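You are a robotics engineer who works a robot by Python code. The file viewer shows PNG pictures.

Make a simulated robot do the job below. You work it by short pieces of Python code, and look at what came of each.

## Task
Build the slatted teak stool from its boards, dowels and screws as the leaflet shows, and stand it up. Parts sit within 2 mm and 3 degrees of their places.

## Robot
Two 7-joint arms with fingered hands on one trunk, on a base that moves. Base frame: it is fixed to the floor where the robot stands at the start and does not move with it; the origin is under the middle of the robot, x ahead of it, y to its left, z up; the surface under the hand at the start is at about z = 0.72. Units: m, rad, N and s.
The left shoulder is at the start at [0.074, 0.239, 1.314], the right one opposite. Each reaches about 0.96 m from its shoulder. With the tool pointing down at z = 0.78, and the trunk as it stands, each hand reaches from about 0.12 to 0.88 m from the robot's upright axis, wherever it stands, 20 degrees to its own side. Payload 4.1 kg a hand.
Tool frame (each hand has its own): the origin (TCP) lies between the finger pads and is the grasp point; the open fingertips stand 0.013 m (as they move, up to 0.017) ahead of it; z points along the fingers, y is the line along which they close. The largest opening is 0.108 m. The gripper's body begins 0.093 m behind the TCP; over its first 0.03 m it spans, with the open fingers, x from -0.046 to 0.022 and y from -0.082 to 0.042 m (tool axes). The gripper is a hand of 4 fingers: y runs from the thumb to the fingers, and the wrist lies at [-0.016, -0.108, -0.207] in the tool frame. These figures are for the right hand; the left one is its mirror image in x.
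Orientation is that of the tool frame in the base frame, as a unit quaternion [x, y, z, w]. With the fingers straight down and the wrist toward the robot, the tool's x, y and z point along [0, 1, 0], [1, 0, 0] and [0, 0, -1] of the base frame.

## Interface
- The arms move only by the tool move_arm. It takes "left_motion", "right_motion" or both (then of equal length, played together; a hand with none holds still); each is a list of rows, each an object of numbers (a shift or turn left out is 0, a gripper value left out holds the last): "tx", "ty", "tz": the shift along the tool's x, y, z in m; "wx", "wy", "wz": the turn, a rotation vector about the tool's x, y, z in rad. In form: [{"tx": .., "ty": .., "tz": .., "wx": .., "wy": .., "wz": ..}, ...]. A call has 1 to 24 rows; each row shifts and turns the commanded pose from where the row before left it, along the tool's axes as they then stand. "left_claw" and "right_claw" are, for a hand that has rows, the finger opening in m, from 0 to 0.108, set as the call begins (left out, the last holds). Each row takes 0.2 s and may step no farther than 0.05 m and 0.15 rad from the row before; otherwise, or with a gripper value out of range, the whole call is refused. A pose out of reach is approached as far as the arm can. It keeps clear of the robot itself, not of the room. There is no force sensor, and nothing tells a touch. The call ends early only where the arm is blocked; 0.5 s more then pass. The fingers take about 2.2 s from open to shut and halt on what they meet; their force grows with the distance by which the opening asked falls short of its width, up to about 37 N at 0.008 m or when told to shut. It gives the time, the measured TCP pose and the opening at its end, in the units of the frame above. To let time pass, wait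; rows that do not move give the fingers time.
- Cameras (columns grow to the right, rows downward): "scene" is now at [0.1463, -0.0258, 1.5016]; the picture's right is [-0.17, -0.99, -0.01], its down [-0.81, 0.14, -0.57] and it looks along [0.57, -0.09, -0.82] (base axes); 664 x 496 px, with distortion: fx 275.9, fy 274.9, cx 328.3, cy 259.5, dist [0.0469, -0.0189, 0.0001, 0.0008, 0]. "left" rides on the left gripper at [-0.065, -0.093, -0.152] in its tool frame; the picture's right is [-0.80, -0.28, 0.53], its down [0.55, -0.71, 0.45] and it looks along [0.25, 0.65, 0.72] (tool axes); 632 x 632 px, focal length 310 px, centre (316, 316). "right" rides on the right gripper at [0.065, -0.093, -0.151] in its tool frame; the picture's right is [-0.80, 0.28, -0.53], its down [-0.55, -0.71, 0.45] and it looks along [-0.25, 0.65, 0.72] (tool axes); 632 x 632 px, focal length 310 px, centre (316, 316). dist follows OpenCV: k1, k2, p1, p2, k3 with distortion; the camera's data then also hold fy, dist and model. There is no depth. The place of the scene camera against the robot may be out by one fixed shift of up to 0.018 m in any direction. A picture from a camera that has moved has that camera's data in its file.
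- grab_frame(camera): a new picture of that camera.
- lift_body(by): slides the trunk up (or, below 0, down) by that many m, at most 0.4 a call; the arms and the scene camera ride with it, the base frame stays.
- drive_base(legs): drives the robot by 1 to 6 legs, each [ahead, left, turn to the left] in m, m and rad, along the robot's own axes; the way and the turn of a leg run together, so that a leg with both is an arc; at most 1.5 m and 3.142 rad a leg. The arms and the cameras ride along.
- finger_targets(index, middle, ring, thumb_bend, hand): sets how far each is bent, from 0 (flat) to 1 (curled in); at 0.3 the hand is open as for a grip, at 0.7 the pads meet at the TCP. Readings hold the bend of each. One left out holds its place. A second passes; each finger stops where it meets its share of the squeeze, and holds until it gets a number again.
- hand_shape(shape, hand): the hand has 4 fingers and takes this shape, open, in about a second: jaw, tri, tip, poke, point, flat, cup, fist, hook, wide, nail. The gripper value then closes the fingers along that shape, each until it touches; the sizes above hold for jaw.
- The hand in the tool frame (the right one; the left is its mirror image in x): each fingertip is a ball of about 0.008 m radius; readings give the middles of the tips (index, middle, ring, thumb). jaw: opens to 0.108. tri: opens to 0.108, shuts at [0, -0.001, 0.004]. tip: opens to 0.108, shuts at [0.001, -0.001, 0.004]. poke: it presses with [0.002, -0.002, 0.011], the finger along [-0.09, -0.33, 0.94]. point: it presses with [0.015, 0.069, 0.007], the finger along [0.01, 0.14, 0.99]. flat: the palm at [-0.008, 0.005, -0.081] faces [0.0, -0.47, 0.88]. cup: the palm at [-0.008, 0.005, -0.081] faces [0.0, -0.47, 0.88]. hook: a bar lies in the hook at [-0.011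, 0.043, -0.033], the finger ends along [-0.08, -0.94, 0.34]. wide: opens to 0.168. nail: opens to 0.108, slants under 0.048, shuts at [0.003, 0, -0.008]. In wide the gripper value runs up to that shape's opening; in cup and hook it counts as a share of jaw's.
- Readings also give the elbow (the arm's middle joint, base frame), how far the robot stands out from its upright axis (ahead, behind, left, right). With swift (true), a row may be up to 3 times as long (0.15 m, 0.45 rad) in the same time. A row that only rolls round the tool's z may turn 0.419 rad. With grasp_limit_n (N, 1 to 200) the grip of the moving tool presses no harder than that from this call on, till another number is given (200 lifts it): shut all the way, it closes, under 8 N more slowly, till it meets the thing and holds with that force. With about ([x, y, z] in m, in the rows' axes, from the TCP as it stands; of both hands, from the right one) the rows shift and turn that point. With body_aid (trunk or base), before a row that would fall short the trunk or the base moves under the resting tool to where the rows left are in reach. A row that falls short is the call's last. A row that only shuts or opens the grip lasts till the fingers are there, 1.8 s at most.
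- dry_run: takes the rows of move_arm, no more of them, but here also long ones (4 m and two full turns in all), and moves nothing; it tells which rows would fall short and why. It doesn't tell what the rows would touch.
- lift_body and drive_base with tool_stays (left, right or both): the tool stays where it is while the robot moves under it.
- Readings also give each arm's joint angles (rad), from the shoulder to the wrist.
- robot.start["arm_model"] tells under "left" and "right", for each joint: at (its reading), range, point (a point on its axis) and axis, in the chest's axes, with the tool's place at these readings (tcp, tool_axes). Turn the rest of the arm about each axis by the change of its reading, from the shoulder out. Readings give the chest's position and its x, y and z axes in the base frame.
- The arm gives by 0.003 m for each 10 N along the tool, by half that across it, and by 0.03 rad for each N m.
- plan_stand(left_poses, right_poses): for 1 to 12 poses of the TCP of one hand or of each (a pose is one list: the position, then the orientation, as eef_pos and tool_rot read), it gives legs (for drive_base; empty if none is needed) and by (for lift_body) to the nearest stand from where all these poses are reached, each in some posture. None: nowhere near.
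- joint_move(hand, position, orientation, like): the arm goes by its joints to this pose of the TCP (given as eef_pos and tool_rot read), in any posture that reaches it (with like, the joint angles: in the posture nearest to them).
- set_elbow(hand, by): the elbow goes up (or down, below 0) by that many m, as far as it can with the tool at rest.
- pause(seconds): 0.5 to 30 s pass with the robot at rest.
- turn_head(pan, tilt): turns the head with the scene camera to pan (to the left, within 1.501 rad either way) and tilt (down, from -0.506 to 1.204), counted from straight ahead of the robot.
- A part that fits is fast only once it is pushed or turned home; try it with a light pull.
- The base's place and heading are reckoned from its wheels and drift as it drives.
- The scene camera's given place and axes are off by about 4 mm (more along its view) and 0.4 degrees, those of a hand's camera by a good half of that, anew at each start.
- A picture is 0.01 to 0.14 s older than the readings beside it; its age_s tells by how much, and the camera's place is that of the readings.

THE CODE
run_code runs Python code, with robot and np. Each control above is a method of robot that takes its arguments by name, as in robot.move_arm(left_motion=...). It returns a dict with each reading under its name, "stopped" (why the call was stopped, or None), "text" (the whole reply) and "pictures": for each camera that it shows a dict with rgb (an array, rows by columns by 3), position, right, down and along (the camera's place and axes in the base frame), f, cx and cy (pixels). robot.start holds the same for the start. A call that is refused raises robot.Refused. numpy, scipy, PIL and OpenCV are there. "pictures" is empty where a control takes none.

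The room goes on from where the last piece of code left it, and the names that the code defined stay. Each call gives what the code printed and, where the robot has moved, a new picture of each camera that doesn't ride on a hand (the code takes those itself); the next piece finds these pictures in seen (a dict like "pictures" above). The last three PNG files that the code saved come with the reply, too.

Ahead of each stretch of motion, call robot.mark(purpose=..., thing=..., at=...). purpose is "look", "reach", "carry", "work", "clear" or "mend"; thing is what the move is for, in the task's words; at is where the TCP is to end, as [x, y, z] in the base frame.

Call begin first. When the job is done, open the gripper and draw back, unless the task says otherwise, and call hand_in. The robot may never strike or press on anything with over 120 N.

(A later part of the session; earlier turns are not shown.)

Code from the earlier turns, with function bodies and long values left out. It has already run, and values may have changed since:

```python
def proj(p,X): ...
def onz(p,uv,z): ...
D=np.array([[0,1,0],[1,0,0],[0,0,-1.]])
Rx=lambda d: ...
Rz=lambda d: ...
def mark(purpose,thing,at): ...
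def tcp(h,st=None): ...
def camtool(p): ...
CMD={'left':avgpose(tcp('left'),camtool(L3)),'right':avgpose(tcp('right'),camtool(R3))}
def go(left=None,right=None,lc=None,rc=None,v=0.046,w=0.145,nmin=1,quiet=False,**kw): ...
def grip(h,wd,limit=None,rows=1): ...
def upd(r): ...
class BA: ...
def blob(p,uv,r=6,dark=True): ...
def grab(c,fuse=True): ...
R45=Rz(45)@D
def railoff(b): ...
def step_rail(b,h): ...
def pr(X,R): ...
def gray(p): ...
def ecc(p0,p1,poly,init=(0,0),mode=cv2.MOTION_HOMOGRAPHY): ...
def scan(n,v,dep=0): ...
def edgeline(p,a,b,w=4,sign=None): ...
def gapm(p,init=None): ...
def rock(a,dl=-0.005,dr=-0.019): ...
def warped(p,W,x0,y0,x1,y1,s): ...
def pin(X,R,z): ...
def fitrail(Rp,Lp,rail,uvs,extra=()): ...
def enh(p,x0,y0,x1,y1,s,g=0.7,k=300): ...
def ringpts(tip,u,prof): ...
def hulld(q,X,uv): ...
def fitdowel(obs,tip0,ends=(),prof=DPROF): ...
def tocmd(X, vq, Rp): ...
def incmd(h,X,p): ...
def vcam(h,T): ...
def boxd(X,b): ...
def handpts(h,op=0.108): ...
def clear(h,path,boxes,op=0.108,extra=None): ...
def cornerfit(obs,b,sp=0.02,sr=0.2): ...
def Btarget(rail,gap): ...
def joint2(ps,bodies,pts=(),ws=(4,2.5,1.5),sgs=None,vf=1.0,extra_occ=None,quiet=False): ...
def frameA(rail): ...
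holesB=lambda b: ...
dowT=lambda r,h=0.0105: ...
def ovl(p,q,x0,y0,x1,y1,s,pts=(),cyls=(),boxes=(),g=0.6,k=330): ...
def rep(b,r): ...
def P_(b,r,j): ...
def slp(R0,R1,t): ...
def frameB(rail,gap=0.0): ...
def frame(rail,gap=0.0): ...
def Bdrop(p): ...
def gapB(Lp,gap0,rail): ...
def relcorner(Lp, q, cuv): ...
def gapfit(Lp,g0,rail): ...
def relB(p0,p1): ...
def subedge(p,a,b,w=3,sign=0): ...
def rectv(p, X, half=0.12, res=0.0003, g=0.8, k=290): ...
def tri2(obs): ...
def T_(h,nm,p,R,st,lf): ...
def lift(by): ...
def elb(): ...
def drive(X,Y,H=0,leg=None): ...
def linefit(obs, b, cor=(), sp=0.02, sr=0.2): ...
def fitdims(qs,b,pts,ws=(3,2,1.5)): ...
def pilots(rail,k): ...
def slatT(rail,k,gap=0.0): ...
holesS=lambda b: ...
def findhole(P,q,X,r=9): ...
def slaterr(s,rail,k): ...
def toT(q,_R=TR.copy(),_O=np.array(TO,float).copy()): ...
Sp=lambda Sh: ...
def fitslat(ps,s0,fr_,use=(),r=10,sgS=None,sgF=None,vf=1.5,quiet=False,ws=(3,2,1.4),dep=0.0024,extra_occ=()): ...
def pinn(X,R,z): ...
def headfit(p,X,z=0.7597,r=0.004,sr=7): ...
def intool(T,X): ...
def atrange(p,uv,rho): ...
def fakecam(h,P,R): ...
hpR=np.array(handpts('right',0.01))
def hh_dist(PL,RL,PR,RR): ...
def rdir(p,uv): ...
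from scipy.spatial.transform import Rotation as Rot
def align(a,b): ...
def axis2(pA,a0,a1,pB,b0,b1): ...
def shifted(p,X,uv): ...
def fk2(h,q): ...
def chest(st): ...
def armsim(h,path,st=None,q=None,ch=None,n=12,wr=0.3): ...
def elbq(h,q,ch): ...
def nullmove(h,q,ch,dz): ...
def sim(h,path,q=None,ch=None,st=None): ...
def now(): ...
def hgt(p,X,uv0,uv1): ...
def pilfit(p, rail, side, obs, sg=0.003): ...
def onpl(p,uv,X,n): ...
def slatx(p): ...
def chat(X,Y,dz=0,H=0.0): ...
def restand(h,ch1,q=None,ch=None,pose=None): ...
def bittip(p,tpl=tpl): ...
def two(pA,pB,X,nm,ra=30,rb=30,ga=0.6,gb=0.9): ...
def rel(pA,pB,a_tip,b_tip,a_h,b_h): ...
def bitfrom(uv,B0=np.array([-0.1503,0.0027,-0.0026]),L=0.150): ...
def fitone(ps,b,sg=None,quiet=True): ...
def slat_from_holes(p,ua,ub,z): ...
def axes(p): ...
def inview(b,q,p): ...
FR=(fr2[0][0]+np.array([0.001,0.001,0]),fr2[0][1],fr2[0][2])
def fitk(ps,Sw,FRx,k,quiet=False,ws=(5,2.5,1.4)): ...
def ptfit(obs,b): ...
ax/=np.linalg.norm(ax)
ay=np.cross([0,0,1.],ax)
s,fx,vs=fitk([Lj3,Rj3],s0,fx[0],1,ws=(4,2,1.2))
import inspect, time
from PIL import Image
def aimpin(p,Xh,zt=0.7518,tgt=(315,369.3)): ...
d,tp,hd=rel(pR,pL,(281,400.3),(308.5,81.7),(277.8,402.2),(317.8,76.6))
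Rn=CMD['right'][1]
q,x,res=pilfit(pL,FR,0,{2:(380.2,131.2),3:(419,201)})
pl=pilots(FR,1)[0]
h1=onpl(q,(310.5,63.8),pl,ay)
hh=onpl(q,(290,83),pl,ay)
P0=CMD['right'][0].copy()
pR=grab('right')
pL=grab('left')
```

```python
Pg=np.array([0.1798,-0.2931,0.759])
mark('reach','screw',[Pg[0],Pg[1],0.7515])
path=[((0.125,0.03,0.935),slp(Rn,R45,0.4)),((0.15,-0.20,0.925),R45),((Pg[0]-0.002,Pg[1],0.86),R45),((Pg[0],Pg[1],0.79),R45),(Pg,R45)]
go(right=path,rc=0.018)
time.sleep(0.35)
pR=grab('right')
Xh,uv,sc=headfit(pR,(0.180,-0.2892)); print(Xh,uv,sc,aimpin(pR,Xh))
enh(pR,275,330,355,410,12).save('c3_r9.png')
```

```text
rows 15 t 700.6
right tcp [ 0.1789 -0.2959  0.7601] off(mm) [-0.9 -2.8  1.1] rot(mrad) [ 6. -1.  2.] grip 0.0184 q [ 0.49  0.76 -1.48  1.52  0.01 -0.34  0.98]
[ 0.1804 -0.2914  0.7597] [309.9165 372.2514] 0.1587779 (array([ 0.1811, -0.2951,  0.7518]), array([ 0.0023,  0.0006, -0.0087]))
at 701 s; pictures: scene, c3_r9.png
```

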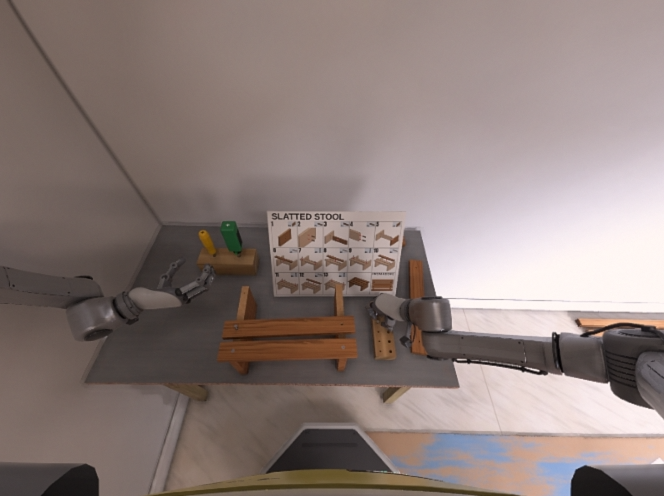

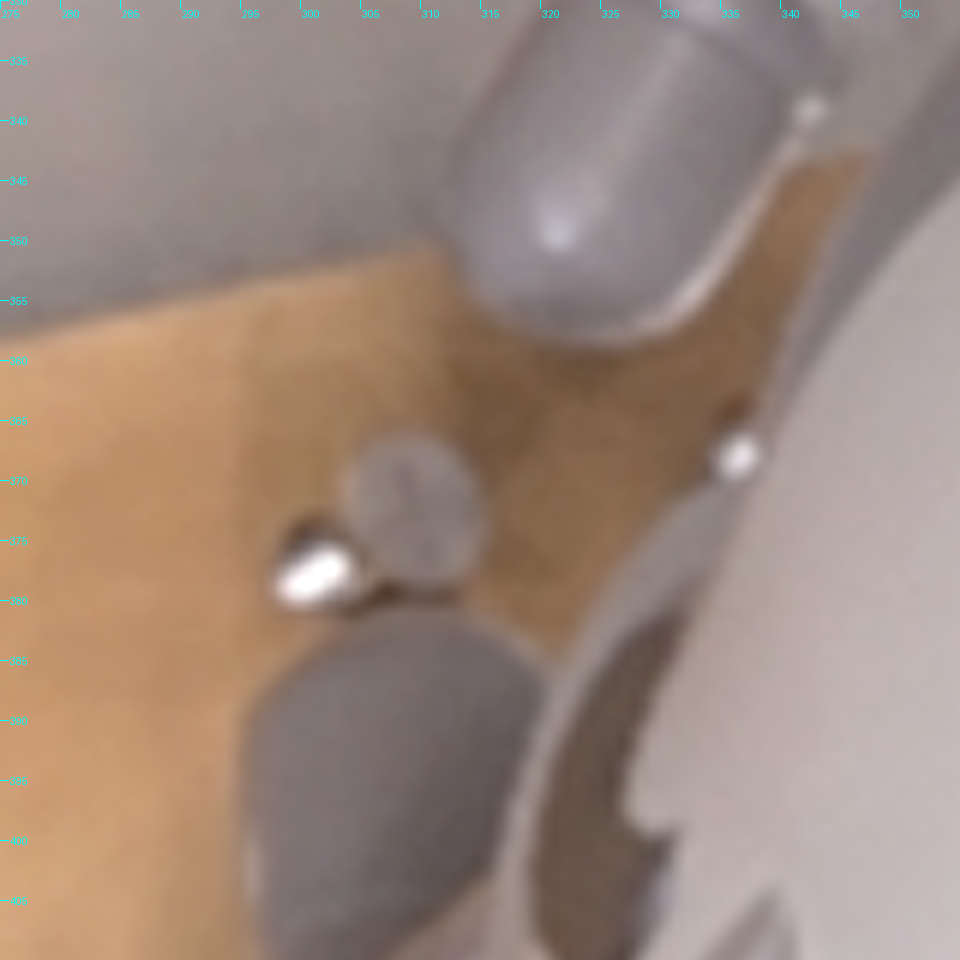

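```python
Pc=CMD['right'][0]+[0.0014,0.0,0]; Pc[2]=0.752
go(right=[(Pc,R45)],v=0.005)
time.sleep(0.35)
pR=grab('right')
Xh2,uv,sc=headfit(pR,Xh,sr=4); print(Xh2,uv,sc, aimpin(pR,Xh2))
enh(pR,275,330,355,410,12).save('c3_r10.png')
```

```text
rows 2 t 702.1
right tcp [ 0.1802 -0.294   0.7516] off(mm) [-1.  -0.9 -0.4] rot(mrad) [ 6. -3. -1.] grip 0.0183 q [ 0.48  0.74 -1.47  1.49  0.   -0.33  0.98]
[ 0.1798 -0.2897  0.7597] [315.4424 369.173 ] 0.13923162 (array([ 0.1806, -0.2934,  0.7518]), array([ 0.0004,  0.    , -0.0001]))
at 702 s; pictures: scene, c3_r10.png
```

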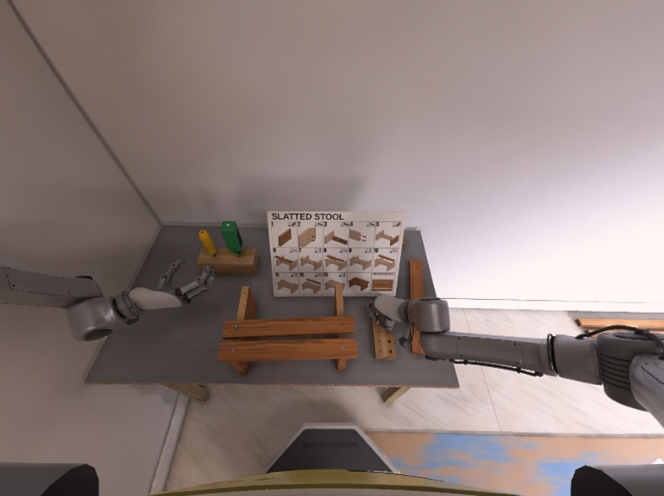

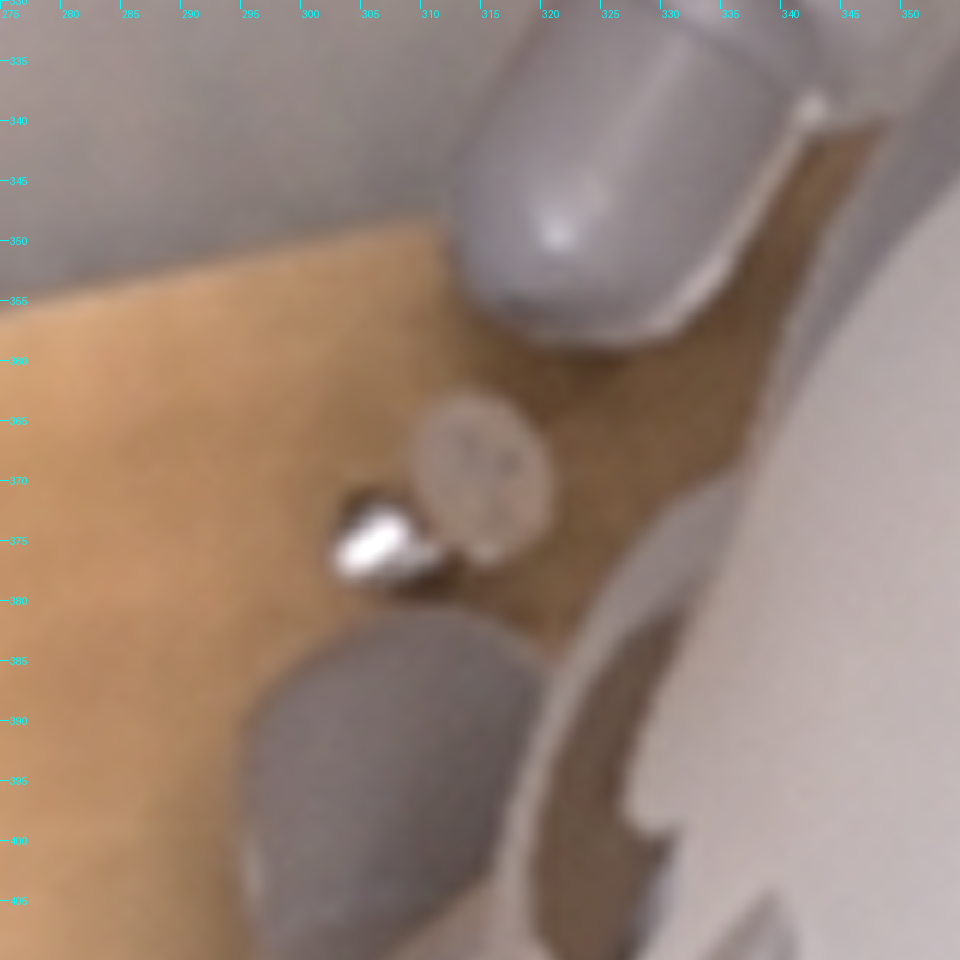

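```python
r=grip('right',0.0,limit=5)
r=upd(robot.pause(seconds=0.5)); print(r['right_grip_width'],r['right_fingertips'])
pR=grab('right')
W=Image.new('RGB',(1440,720)); W.paste(enh(pR,265,330,355,420,8),(0,0))
if 0.0015<r['right_grip_width']<0.008:
    mark('carry','screw',[0.127,-0.170,0.895])
    go(right=[(CMD['right'][0]+[0,0,0.042],R45)],v=0.008)
    time.sleep(0.3)
    pR=grab('right'); print(now()['right_fingertips'],now()['right_grip_width'])
    W.paste(enh(pR,265,330,355,420,8),(720,0))
W.save('c3_r11.png')
```

```text
right grip 0.006 bend [0.73, 0.96, 0.97, 0.3] tips [[0.0025, 0.0102, -0.0084], [-0.0094, -0.004, -0.0555], [-0.0274, -0.0083, -0.0625], [0.0024, -0.0093, -0.0086]]
0.0054 [[0.0025, 0.0102, -0.0084], [-0.0088, -0.004, -0.0596], [-0.027, -0.0069, -0.0683], [0.0024, -0.0093, -0.0086]]
rows 7 t 705.8
right tcp [ 0.182  -0.2932  0.7944] off(mm) [ 0.8 -0.1  0.4] rot(mrad) [ 4. -4. -1.] grip 0.0002 q [ 0.54  0.82 -1.49  1.65  0.05 -0.41  0.98]
[[0.0024, 0.0075, -0.0069], [-0.0095, -0.0042, -0.0503], [-0.0265, -0.0076, -0.06], [0.0019, -0.0067, -0.0086]] 0.0002
at 706 s; pictures: scene, c3_r11.png
```

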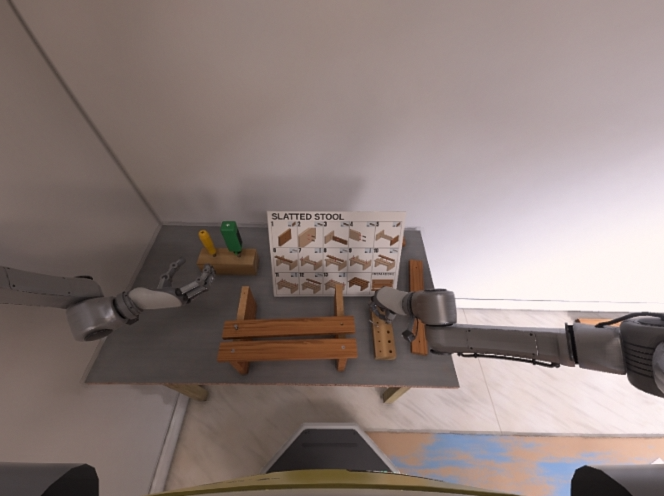

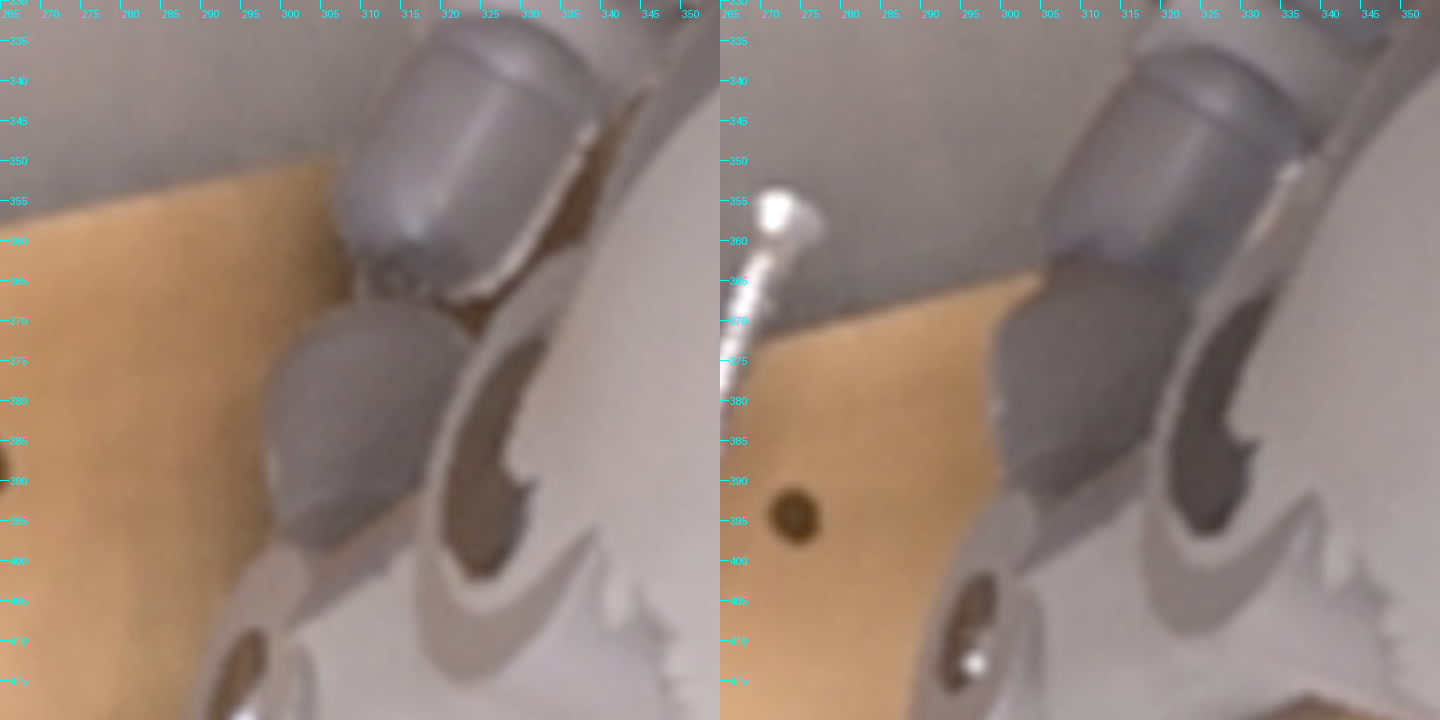

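```python
time.sleep(1.0)
pR=grab('right');pS=grab('scene')
enh(pR,150,250,400,500,4).save('c3_r12.png')
enh(pS,340,270,440,380,9).save('c3_s12.png')
```

```text
at 706 s; pictures: c3_r12.png, c3_s12.png
```

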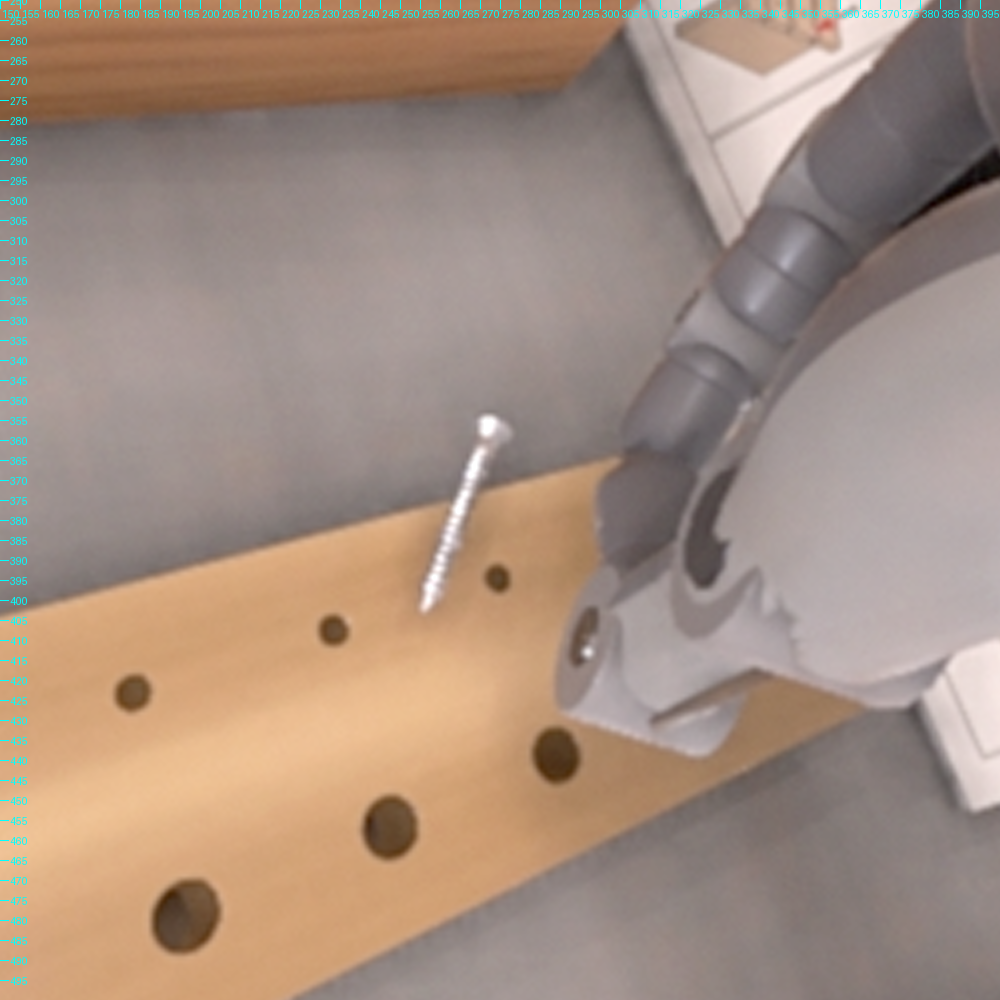

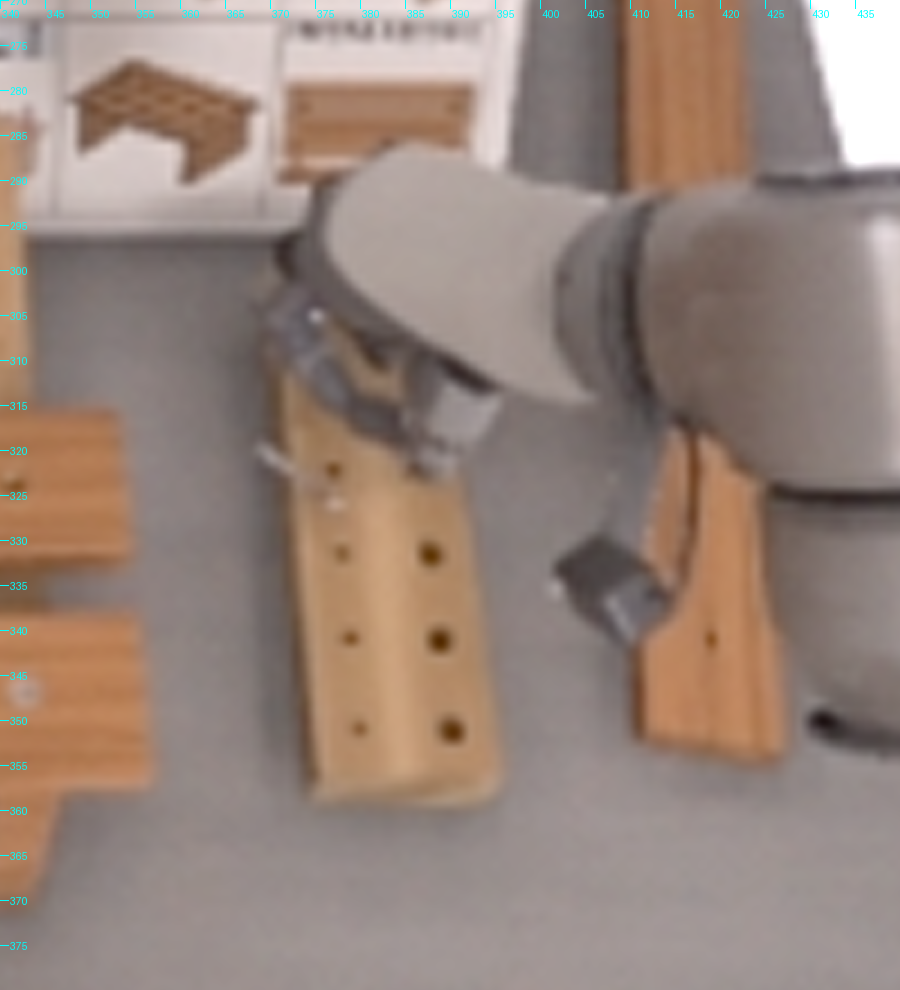

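```python
pt=onz(pR,np.array([253.3,402.8]),0.752); hd_=onz(pR,np.array([271.8,355.8]),0.752); u=(pt-hd_); print(pt,hd_,np.linalg.norm(u),u/np.linalg.norm(u))
e1=onz(pR,np.array([150,402.0]),0.750);e2=onz(pR,np.array([300,364.7]),0.750); print('edge',e1,e2)
for uv in [(271.8,394.5),(230.8,407.6),(180.6,423.3),(286.5,438.8),(244.9,456.7)]: print(onz(pR,np.array(uv),0.750))
enh(pR,235,340,305,420,12).save('c3_r13.png')
Image.fromarray(pL['rgb'][0:330,0:330]).resize((990,990),Image.LANCZOS).save('c3_l13.png')
```

```text
[ 0.1627 -0.2909  0.752 ] [ 0.1876 -0.2627  0.752 ] 0.037631152137759916 [-0.6619 -0.7496  0.    ]
edge [ 0.1052 -0.2728  0.75  ] [ 0.2098 -0.274   0.75  ]
[ 0.1785 -0.2892  0.75  ]
[ 0.1482 -0.2892  0.75  ]
[ 0.1178 -0.2891  0.75  ]
[ 0.1783 -0.3198  0.75  ]
[ 0.148  -0.3197  0.75  ]
at 706 s; pictures: c3_r13.png, c3_l13.png
```

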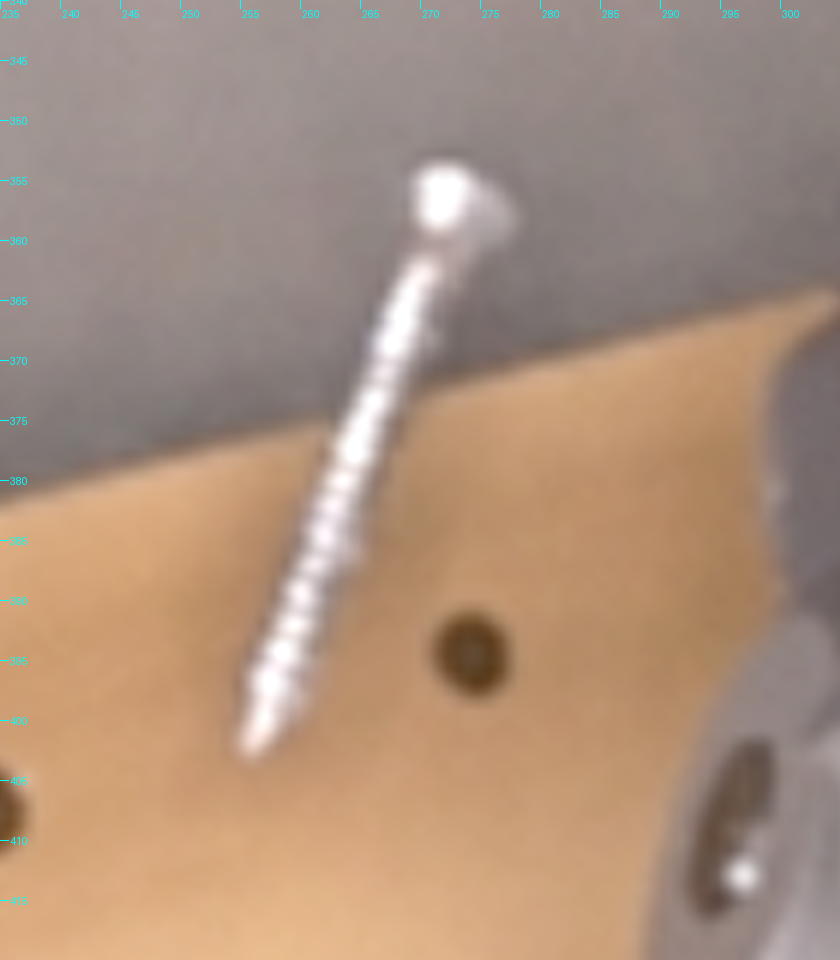

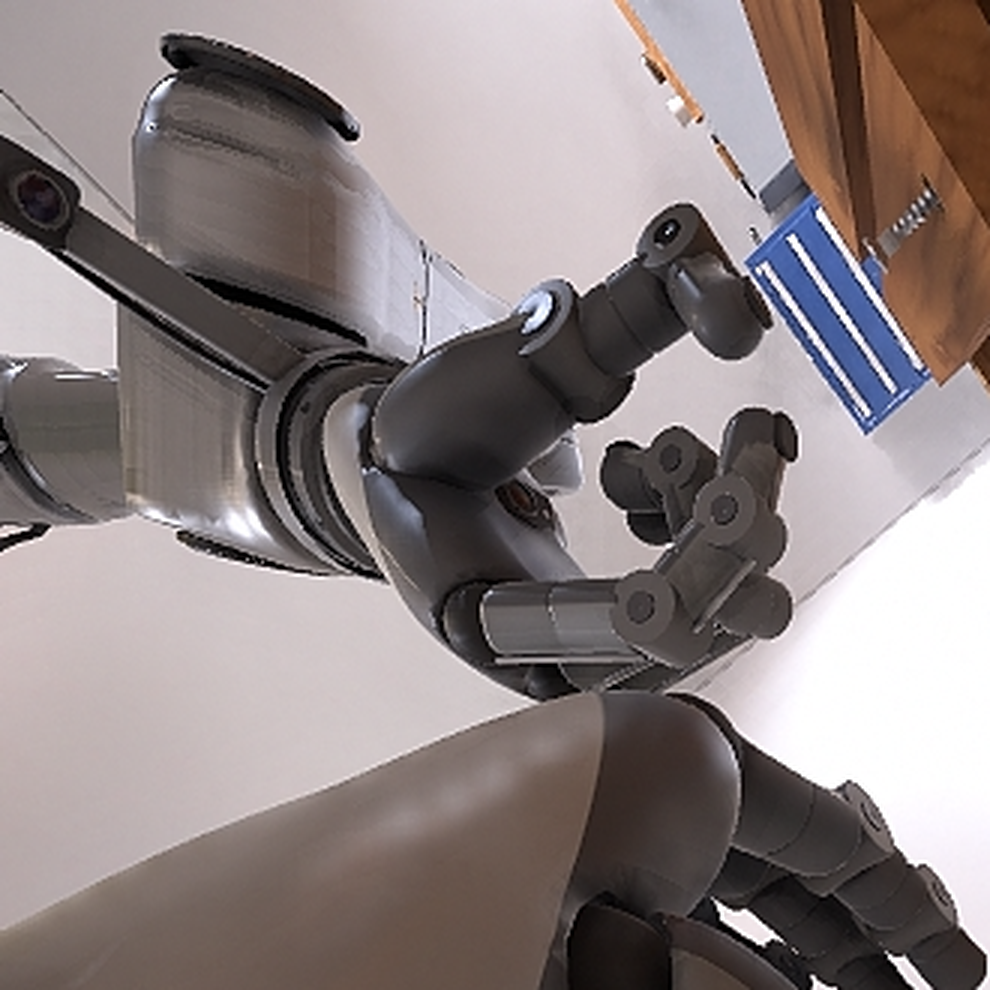

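```python
TT=(np.array([0.1114,0.1054,0.9133]),Rn)
def inplane(uv,xt): 
    X=onpl(pL,np.array(uv)/3.,TT[0]+TT[1]@np.array([xt,0,0]),TT[1][:,0]); return np.round(intool(TT,X),4)
print('idx tip',inplane((755,437),0.002),'DIP',inplane((722,510),0.012),'PIP',inplane((640,605),0.018))
for nm,uv in [('A',(760,538)),('B',(765,608)),('C',(672,460)),('t1',(630,475)),('t2',(652,518))]:
    print(nm,[inplane(uv,x) for x in(-0.002,-0.01,-0.028)])
print('thumb tip',inplane((728,322),0.0),'IP',inplane((668,232),0.008),'MCP',inplane((545,315),0.012),'thenar',inplane((440,400),0.0))
print(hpR)
Rp=Rz(-41)@D
Pp=np.array([0.179,-0.2725,0.752])
sim('right',[(Pp+[0,0,0.04],Rp),(Pp,Rp)],st=now())
Rp2=Rz(139)@D
sim('right',[(Pp+[0,0,0.04],Rz(90)@D),(Pp+[0,0,0.04],Rp2),(Pp,Rp2)],st=now())
for yaw in(0,-25,-45):
    Ri=Rz(yaw)@Rx(90)@D
    print(yaw); sim('right',[(Pp+[0,0,0.04],Rp),(np.array([0.16,-0.25,0.93]),slp(Rp,Ri,0.5)),(np.array([0.125,-0.17,0.886]),Ri)],st=now())
```

```text
idx tip [ 0.002   0.0154 -0.0055] DIP [ 0.012   0.0369 -0.0114] PIP [ 0.018   0.0524 -0.032 ]
A [array([-0.002 ,  0.0357, -0.0118]), array([-0.01  ,  0.029 , -0.0163]), array([-0.028 ,  0.0137, -0.0266])]
B [array([-0.002 ,  0.0523, -0.0142]), array([-0.01  ,  0.0464, -0.0189]), array([-0.028 ,  0.033 , -0.0294])]
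C [array([-0.002 ,  0.0044, -0.031 ]), array([-0.01  , -0.0039, -0.0365]), array([-0.028 , -0.0226, -0.0488])]
t1 [array([-0.002 ,  0.0014, -0.0438]), array([-0.01  , -0.0071, -0.05  ]), array([-0.028 , -0.0261, -0.0637])]
t2 [array([-0.002 ,  0.0157, -0.0397]), array([-0.01  ,  0.008 , -0.0457]), array([-0.028 , -0.0095, -0.059 ])]
thumb tip [-0.     -0.0183 -0.0072] IP [ 0.008  -0.0408 -0.0134] MCP [ 0.012  -0.038  -0.0494] thenar [-0.     -0.0538 -0.1015]
[[ 0.009  0.013  0.004]
 [-0.01   0.013  0.004]
 [-0.028  0.013  0.004]
 [ 0.015  0.025 -0.04 ]
 [-0.04   0.025 -0.04 ]
 [ 0.018  0.045 -0.085]
 [-0.043  0.045 -0.085]
 [-0.005 -0.013  0.003]
 [-0.005 -0.017 -0.04 ]
 [ 0.015 -0.074 -0.1  ]
 [-0.04  -0.074 -0.1  ]
 [ 0.065 -0.093 -0.151]
 [ 0.08  -0.1   -0.16 ]
 [-0.016 -0.108 -0.207]
 [-0.016 -0.145 -0.19 ]
 [ 0.02  -0.108 -0.2  ]
 [-0.05  -0.108 -0.2  ]]
  [ 0.179 -0.272  0.792] [ 0.2   0.29 -0.98  1.53 -0.29 -1.49  1.77] elb [-0.137 -0.454  1.056] wr [ 0.09 -0.21  1.  ] mg 0.52 j6
  [ 0.179 -0.272  0.752] [ 0.21  0.26 -1.    1.38 -0.31 -1.39  1.84] elb [-0.136 -0.444  1.054] wr [ 0.09 -0.21  0.96] mg 0.62 j6
  [ 0.179 -0.272  0.792] [ 1.02  0.71 -2.12  1.39  0.19  0.25  0.71] elb [ 0.078 -0.53   1.277] wr [ 0.2  -0.38  1.  ] mg 0.45 j3
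  [ 0.179 -0.272  0.792] [ 1.19  0.43 -2.44  1.   -0.03  0.85  0.48] elb [ 0.121 -0.422  1.284] wr [ 0.27 -0.33  1.  ] mg 0.12 j3
  [ 0.179 -0.272  0.752] [ 1.09  0.35 -2.46  0.81  0.    0.91  0.45] elb [ 0.103 -0.406  1.239] wr [ 0.27 -0.33  0.96] mg 0.10 j3
0
  [ 0.179 -0.272  0.792] [ 0.2   0.29 -0.98  1.53 -0.29 -1.49  1.77] elb [-0.137 -0.454  1.056] wr [ 0.09 -0.21  1.  ] mg 0.52 j6
  [ 0.16 -0.25  0.93] [-0.04  0.64 -0.79  2.05 -0.03 -0.75  1.78] elb [-0.23  -0.585  1.102] wr [ 0.02 -0.37  1.08] mg 0.47 j4
  [ 0.125 -0.17   0.886] [ 0.03  0.49 -0.98  1.38  0.2   0.58  1.71] elb [-0.206 -0.53   1.07 ] wr [ 0.02 -0.38  0.87] mg 0.89 j2
-25
  [ 0.179 -0.272  0.792] [ 0.2   0.29 -0.98  1.53 -0.29 -1.49  1.77] elb [-0.137 -0.454  1.056] wr [ 0.09 -0.21  1.  ] mg 0.52 j6
  [ 0.16 -0.25  0.93] [-0.1   0.53 -0.81  2.01 -0.41 -0.85  2.03] elb [-0.258 -0.551  1.079] wr [-0.01 -0.33  1.07] mg 0.50 j4
  [ 0.125 -0.17   0.886] [-0.35 -0.07 -0.31  1.33 -0.6   0.58  1.96] elb [-0.346 -0.342  1.038] wr [-0.06 -0.31  0.87] mg 0.33 j2
-45
  [ 0.179 -0.272  0.792] [ 0.2   0.29 -0.98  1.53 -0.29 -1.49  1.77] elb [-0.137 -0.454  1.056] wr [ 0.09 -0.21  1.  ] mg 0.52 j6
  [ 0.16 -0.25  0.93] [-0.11  0.46 -0.86  1.96 -0.66 -0.99  2.22] elb [-0.263 -0.525  1.065] wr [-0.03 -0.29  1.06] mg 0.55 j4
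  [ 0.125 -0.17   0.886] [-0.1   0.32 -0.9   1.28 -2.03 -0.87  4.  ] elb [-0.258 -0.475  1.045] wr [-0.1  -0.24  0.87] mg -0.99 j7
at 706 s; pictures: none, as the robot has not moved
```

```python
def caps_nail(op=0.0,h='right'):
    o=op/2
    C=[('idx1',(0.003,0.008+o,-0.007),(0.012,0.028+o,-0.0114),0.009),('idx2',(0.012,0.028+o,-0.0114),(0.018,0.046+o*0.6,-0.032),0.009),('idx3',(0.018,0.046+o*0.6,-0.032),(0.014,0.035,-0.075),0.010),
       ('mid2',(-0.01,0.029,-0.016),(-0.01,-0.004,-0.036),0.009),('mid3',(-0.01,0.029,-0.016),(-0.01,0.035,-0.07),0.010),
       ('rng2',(-0.028,0.033,-0.029),(-0.028,0.0,-0.047),0.009),('rng3',(-0.028,0.033,-0.029),(-0.033,0.035,-0.08),0.010),
       ('th1',(0.002,-0.008-o,-0.008),(0.008,-0.031-o,-0.0134),0.009),('th2',(0.008,-0.031-o,-0.0134),(0.012,-0.032-o*0.6,-0.049),0.012),('then',(0.005,-0.035,-0.06),(0,-0.06,-0.12),0.022),
       ('palm',(-0.03,0.025,-0.09),(-0.025,-0.06,-0.13),0.02),('wr',(-0.012,-0.06,-0.13),(-0.016,-0.108,-0.207),0.036),('wr2',(-0.016,-0.108,-0.207),(-0.016,-0.125,-0.235),0.05),('cam',(0.065,-0.093,-0.151),(0.068,-0.102,-0.163),0.015)]
    m=np.array([-1 if h=='left' else 1,1,1])
    return [(n,np.array(a)*m,np.array(b)*m,r) for n,a,b,r in C]
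def sdbox(P,b):
    d=np.abs((P-b[0])@b[1])-np.array(b[2])/2
    return np.linalg.norm(np.maximum(d,0),axis=-1)+np.minimum(d.max(-1),0)
def clear(P,R,obs,caps,top=5):
    out=[]
    for n,a,b,r in caps:
        pts=P+(a+np.linspace(0,1,12)[:,None]*(b-a))@R.T
        for k,bx in obs.items(): out.append((round(float(sdbox(pts,bx).min()-r)*1000,1),n,k))
    return sorted(out)[:top]
frm=list(frame(fx[0])) if not isinstance(fx[0],tuple) else list(frame(fx[0]))
for b in frm: print(np.round(b[0],4),b[2])
I3=np.eye(3)
nl=np.array([-0.27,0,0.185]);nl/=np.linalg.norm(nl); tl=np.array([0.185,0,0.27]);tl/=np.linalg.norm(tl)
LEAF=(np.array([0.3675,-0.159,0.855])-0.01*nl,np.c_[tl,[0,1,0],nl],[0.327,0.418,0.02])
s2=slat_from_holes(pR,(0,0),(1,1),0.866) if False else s
OBS={'f%d'%i:b for i,b in enumerate(frm)}
OBS.update(s1=slatT(FR,0,0),s2=(s[0]-[0.004,0,0.002],s[1],s[2]),leaf=LEAF,rack=(np.array([0.1635,-0.3045,0.735]),I3,[0.185,0.061,0.03]))
for k,xy in dict(A=(0.2085,-0.2892),B=(0.2385,-0.289),C=(0.2085,-0.3198),Dd=(0.2385,-0.3196)).items(): OBS[k]=(np.array([*xy,0.755]),I3,[0.007,0.007,0.0097])
PC=np.array([0.004,0.0035,0.0])
hdir=np.array([0.662,0.75,0]); htop=np.array([0.1866,-0.2638,0.752]); pc=htop-0.0075*hdir
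def toolR(yaw,pitch,roll):
    R=Rz(yaw)@D; return R@Rot.from_euler('y',-pitch,degrees=True).as_matrix()@Rot.from_euler('x',roll,degrees=True).as_matrix()
for yaw,pi,ro in [(-20,0,0),(-20,5,0),(-20,8,0),(-20,8,3),(-20,8,-3),(-25,8,0),(-30,5,0),(-15,10,0)]:
    R=toolR(yaw,pi,ro); P=pc-R@PC
    print(yaw,pi,ro,np.round(R[:,2],2),np.round(R[:,1],2),clear(P,R,OBS,caps_nail(0.016),8))
```

```text
[ 0.1425 -0.029   0.7963] [0.26, 0.07, 0.0192]
[0.1378 0.1105 0.7863] [0.22, 0.13, 0.0192]
[ 0.1472 -0.1685  0.7863] [0.22, 0.13, 0.0192]
-20 0 0 [ 0.  0. -1.] [ 0.94 -0.34  0.  ] [(-0.8, 'mid3', 'A'), (0.0, 'idx1', 'rack'), (0.2, 'mid2', 'A'), (3.0, 'idx1', 'A'), (4.4, 'idx2', 'rack'), (4.5, 'idx2', 'A'), (4.7, 'th1', 'rack'), (8.0, 'mid3', 'rack')]
-20 5 0 [-0.03 -0.08 -1.  ] [ 0.94 -0.34  0.  ] [(0.0, 'mid3', 'A'), (0.1, 'idx1', 'rack'), (1.0, 'mid2', 'A'), (3.7, 'idx1', 'A'), (3.8, 'idx2', 'rack'), (5.2, 'idx2', 'A'), (5.3, 'th1', 'rack'), (9.2, 'mid3', 'rack')]
-20 8 0 [-0.05 -0.13 -0.99] [ 0.94 -0.34  0.  ] [(0.1, 'idx1', 'rack'), (0.5, 'mid3', 'A'), (1.5, 'mid2', 'A'), (3.4, 'idx2', 'rack'), (4.1, 'idx1', 'A'), (5.6, 'th1', 'rack'), (5.7, 'idx2', 'A'), (7.0, 'wr', 's2')]
-20 8 3 [-0.1  -0.11 -0.99] [ 0.94 -0.35 -0.05] [(-1.0, 'mid3', 'A'), (-0.6, 'idx1', 'rack'), (0.0, 'mid2', 'A'), (1.7, 'idx2', 'rack'), (3.7, 'idx1', 'A'), (5.2, 'idx2', 'A'), (6.3, 'th1', 'rack'), (8.4, 'mid3', 'rack')]
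-20 8 -3 [ 0.   -0.15 -0.99] [ 0.94 -0.33  0.05] [(0.7, 'idx1', 'rack'), (2.0, 'mid3', 'A'), (3.0, 'mid2', 'A'), (3.8, 'wr', 's2'), (4.5, 'idx1', 'A'), (4.9, 'th1', 'rack'), (5.1, 'idx2', 'rack'), (6.1, 'cam', 's2')]
-25 8 0 [-0.06 -0.13 -0.99] [ 0.91 -0.42  0.  ] [(0.1, 'idx1', 'rack'), (1.2, 'mid3', 'A'), (2.1, 'idx1', 'A'), (2.2, 'mid2', 'A'), (2.4, 'wr', 's2'), (2.8, 'idx2', 'A'), (3.2, 'idx2', 'rack'), (4.0, 'then', 's2')]
-30 5 0 [-0.04 -0.08 -1.  ] [ 0.87 -0.5   0.  ] [(-0.7, 'idx1', 'A'), (-0.4, 'idx2', 'A'), (0.1, 'idx1', 'rack'), (2.0, 'mid3', 'A'), (3.0, 'mid2', 'A'), (3.4, 'wr', 's2'), (3.7, 'idx2', 'rack'), (5.1, 'then', 's2')]
-15 10 0 [-0.04 -0.17 -0.98] [ 0.97 -0.26  0.  ] [(0.2, 'idx1', 'rack'), (0.5, 'mid3', 'A'), (1.5, 'mid2', 'A'), (4.1, 'idx2', 'rack'), (4.7, 'th1', 'rack'), (6.1, 'idx1', 'A'), (7.6, 'wr', 's2'), (8.3, 'cam', 's2')]
at 706 s; pictures: none, as the robot has not moved
```

```python
Rp=toolR(-18,5,-2); Pp=pc-Rp@PC; Pp[2]=0.752
print(clear(Pp,Rp,OBS,caps_nail(0.016),8))
hR=np.array([0.127,-0.1695,0.866])
OB2={k:v for k,v in OBS.items()}
for yaw in (30,45,55,65):
  for al in (5,12):
    Ri=Rz(yaw)@Rx(90-al)@D
    ptool=np.array([0.004,0.0035,0])+0.0275*np.array([-np.cos(np.radians(5)),0,np.sin(np.radians(5))])
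    Pi=hR-[0,0,0.010]-Ri@ptool
    print(yaw,al,np.round(Pi,3),clear(Pi,Ri,OB2,caps_nail(0),4))
Ri=Rz(55)@Rx(82)@D
sim('right',[(Pp+[0,0,0.04],Rp),(np.array([0.17,-0.27,0.86]),toolR(10,0,0)),(np.array([0.15,-0.23,0.92]),Rz(35)@Rx(45)@D),(np.array([0.127,-0.17,0.905]),Ri),(np.array([0.127,-0.17,0.883]),Ri)],st=now())
```

```text
[(0.3, 'idx1', 'rack'), (0.6, 'mid3', 'A'), (1.6, 'mid2', 'A'), (4.2, 'th1', 'rack'), (4.6, 'idx1', 'A'), (4.9, 'idx2', 'rack'), (6.7, 'idx2', 'A'), (9.8, 'mid3', 'rack')]
30 5 [ 0.124 -0.172  0.88 ] [(-4.4, 'rng3', 'f2'), (-4.2, 'mid2', 's2'), (-3.5, 'rng2', 's2'), (-3.4, 'rng2', 'f2')]
30 12 [ 0.123 -0.169  0.879] [(-3.7, 'rng2', 's2'), (-1.7, 'rng3', 'f2'), (-1.2, 'mid2', 's2'), (-0.7, 'rng2', 'f2')]
45 5 [ 0.125 -0.172  0.88 ] [(-7.2, 'rng3', 'f2'), (-6.1, 'rng2', 'f2'), (-3.5, 'mid2', 's2'), (1.4, 'mid3', 's2')]
45 12 [ 0.123 -0.17   0.879] [(-3.2, 'rng3', 'f2'), (-2.2, 'rng2', 'f2'), (-0.2, 'mid2', 's2'), (1.1, 'mid3', 's2')]
55 5 [ 0.125 -0.173  0.88 ] [(-7.3, 'rng3', 'f2'), (-6.1, 'rng2', 'f2'), (-1.4, 'mid2', 's2'), (0.2, 'mid3', 's2')]
55 12 [ 0.123 -0.171  0.879] [(-3.2, 'rng3', 'f2'), (-2.2, 'rng2', 'f2'), (-0.2, 'mid3', 's2'), (0.7, 'mid2', 's2')]
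65 5 [ 0.126 -0.173  0.88 ] [(-7.5, 'rng3', 'f2'), (-6.0, 'rng2', 'f2'), (-5.1, 'palm', 'f2'), (-1.7, 'mid3', 's2')]
65 12 [ 0.123 -0.172  0.879] [(-2.9, 'rng3', 'f2'), (-1.9, 'mid3', 's2'), (-1.9, 'rng2', 'f2'), (-0.9, 'mid2', 's2')]
  [ 0.177 -0.272  0.792] [ 0.24  0.41 -1.11  1.59 -0.29 -1.33  1.55] elb [-0.125 -0.496  1.074] wr [ 0.07 -0.23  1.  ] mg 0.68 j6
  [ 0.17 -0.27  0.86] [ 0.31  0.69 -1.17  1.91 -0.06 -1.07  1.24] elb [-0.106 -0.584  1.134] wr [ 0.07 -0.3   1.07] mg 0.61 j4
  [ 0.15 -0.23  0.92] [ 1.    0.95 -1.93  1.85  1.17  0.21  0.82] elb [ 0.045 -0.603  1.325] wr [ 0.15 -0.42  1.05] mg 0.64 j3
  [ 0.127 -0.17   0.905] [ 1.03  0.38 -2.47  0.97  0.82  1.37  1.72] elb [ 0.09  -0.424  1.223] wr [ 0.23 -0.38  0.92] mg 0.09 j3
  [ 0.127 -0.17   0.883] [ 0.96  0.33 -2.49  0.82  0.83  1.43  1.76] elb [ 0.073 -0.411  1.194] wr [ 0.23 -0.38  0.9 ] mg 0.07 j3
at 706 s; pictures: none, as the robot has not moved
```

```python
mark('mend','screw',Pp)
go(right=[(Pp+[0,-0.004,0.04],slp(R45,Rp,0.85)),(Pp+[0,0,0.016],Rp)],rc=0.016)
time.sleep(0.4)
pR=grab('right')
enh(pR,255,320,365,430,9).save('c3_r14.png'); Image.fromarray(pR['rgb']).save('c3_r14b.png')
print(proj(pR,htop),proj(pR,pc),proj(pR,htop-0.035*hdir)); print(now()['right_fingertips'])
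```

```text
rows 9 t 708.1
right tcp [ 0.178  -0.2709  0.7685] off(mm) [1.  1.3 0.5] rot(mrad) [-2. -0. -2.] grip 0.0167 q [ 0.26  0.4  -1.17  1.52 -0.31 -1.3   1.62]
[287.3211 370.5729] [294.1808 380.1243] [319.2599 415.0443]
[[0.0016, 0.0153, -0.0077], [-0.0095, -0.0042, -0.0503], [-0.0265, -0.0076, -0.06], [0.0011, -0.0156, -0.0098]]
at 708 s; pictures: scene, c3_r14.png, c3_r14b.png
```

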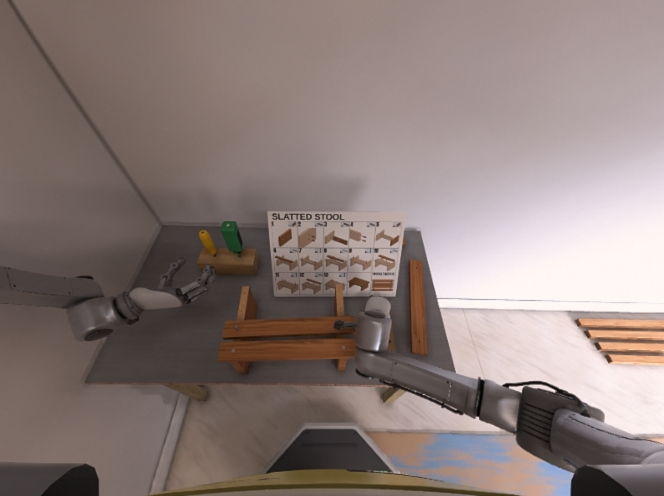

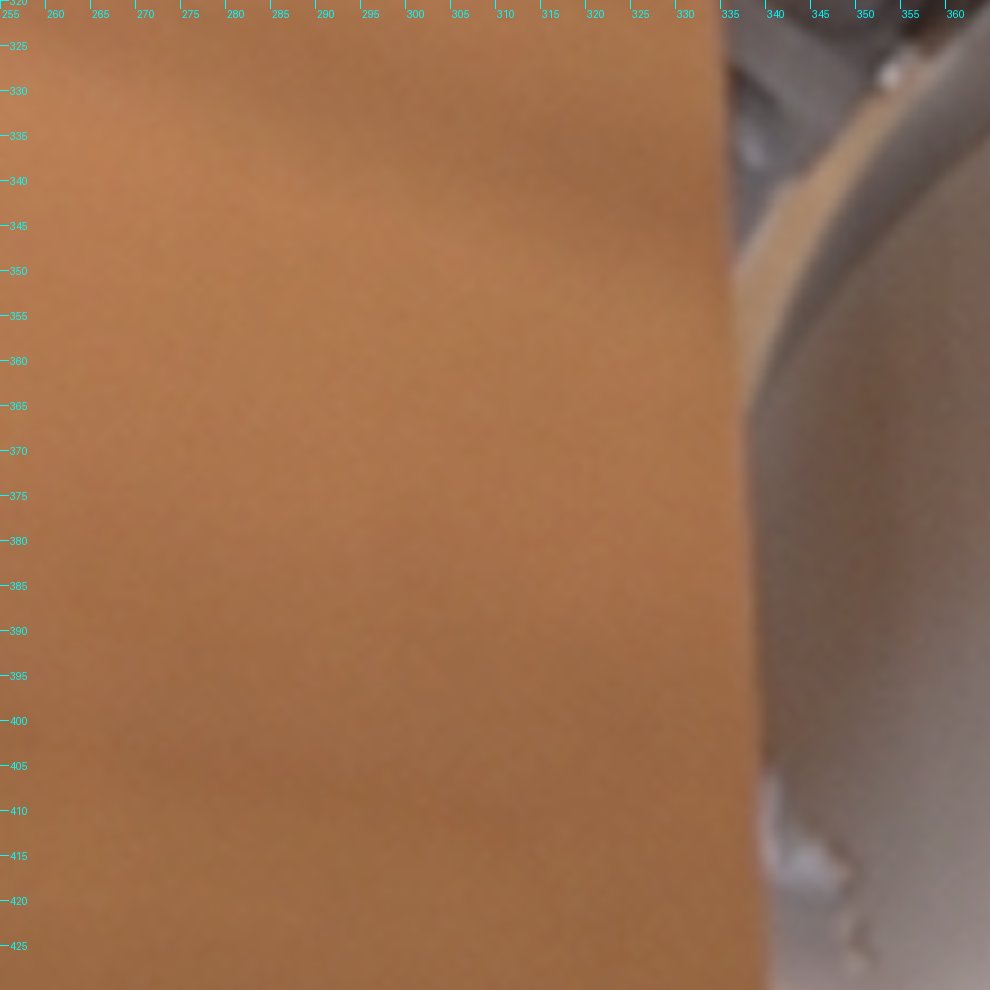

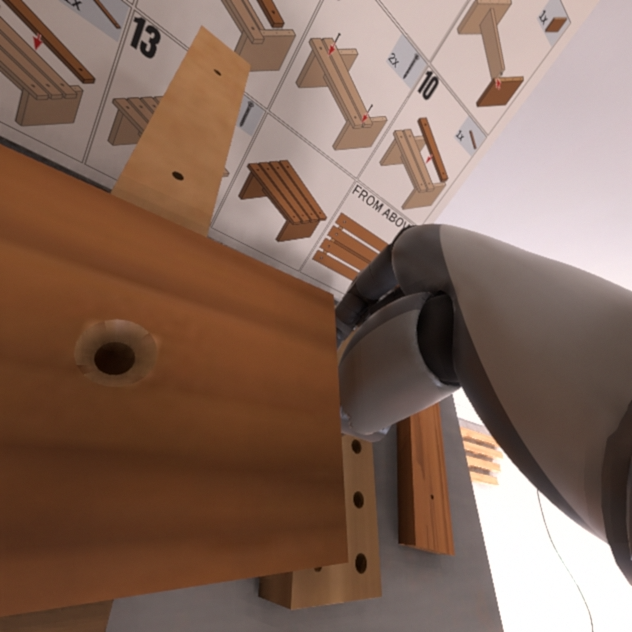

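```python
enh(pR,300,425,400,585,6).save('c3_r15.png')
for uv in [(356,446),(358,499),(361,563)]:
    b=blob(pR,uv,r=13); print(b, onz(pR,np.array(b[:2]) if not isinstance(b,tuple) else np.array(b[0]),0.750))
print(camtool(pR)[0],tcp('right')[0],CMD['right'][0])
```

```text
(array([355.974 , 446.1834]), np.float64(101.32142857142857)) [ 0.1492 -0.3232  0.75  ]
(array([358.0022, 499.468 ]), np.float64(129.57598039215688)) [ 0.1184 -0.3228  0.75  ]
(array([360.4993, 562.9756]), np.float64(175.5)) [ 0.0876 -0.3224  0.75  ]
[ 0.1775 -0.2706  0.7688] [ 0.178  -0.2709  0.7685] [ 0.1771 -0.2721  0.768 ]
at 708 s; pictures: c3_r15.png
```

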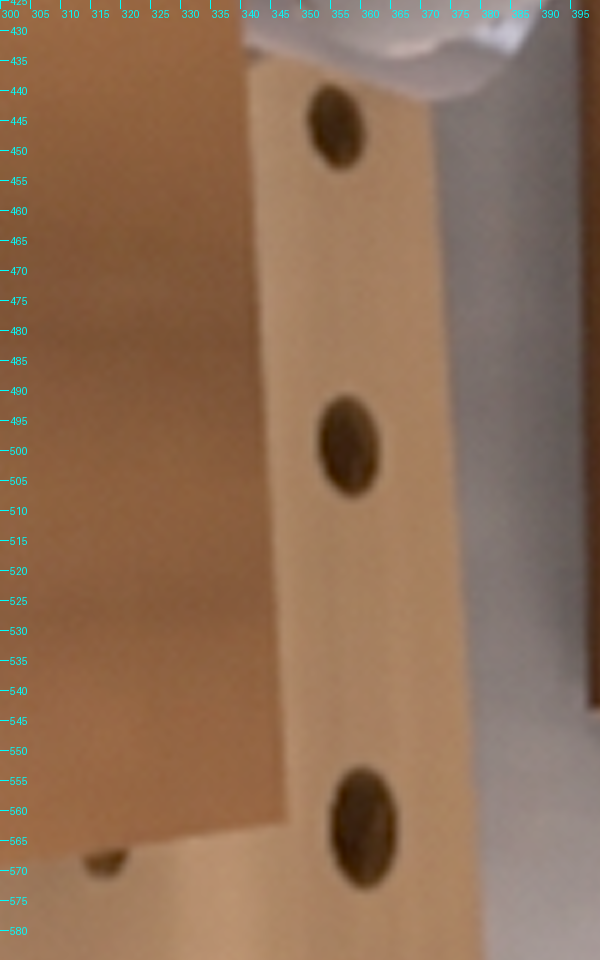

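```python
Pq=Pp+[0.0008,-0.0016,0]; Pq[2]=0.7517
go(right=[(Pq,Rp)],v=0.005)
time.sleep(0.3)
pR=grab('right');pS=grab('scene')
print(camtool(pR)[0]-Pq, now()['right_fingertips'])
Image.fromarray(pR['rgb']).save('c3_r16.png')
enh(pS,340,270,440,380,9).save('c3_s16.png')
```

```text
rows 5 t 709.5
right tcp [ 0.1796 -0.2733  0.7518] off(mm) [1.7 0.4 0.1] rot(mrad) [ 2.  3. -2.] grip 0.0167 q [ 0.25  0.38 -1.17  1.45 -0.32 -1.25  1.65]
[ 0.0015  0.0004 -0.0006] [[0.0016, 0.0153, -0.0077], [-0.0095, -0.0042, -0.0503], [-0.0265, -0.0076, -0.06], [0.0011, -0.0156, -0.0098]]
at 710 s; pictures: scene, c3_r16.png, c3_s16.png
```

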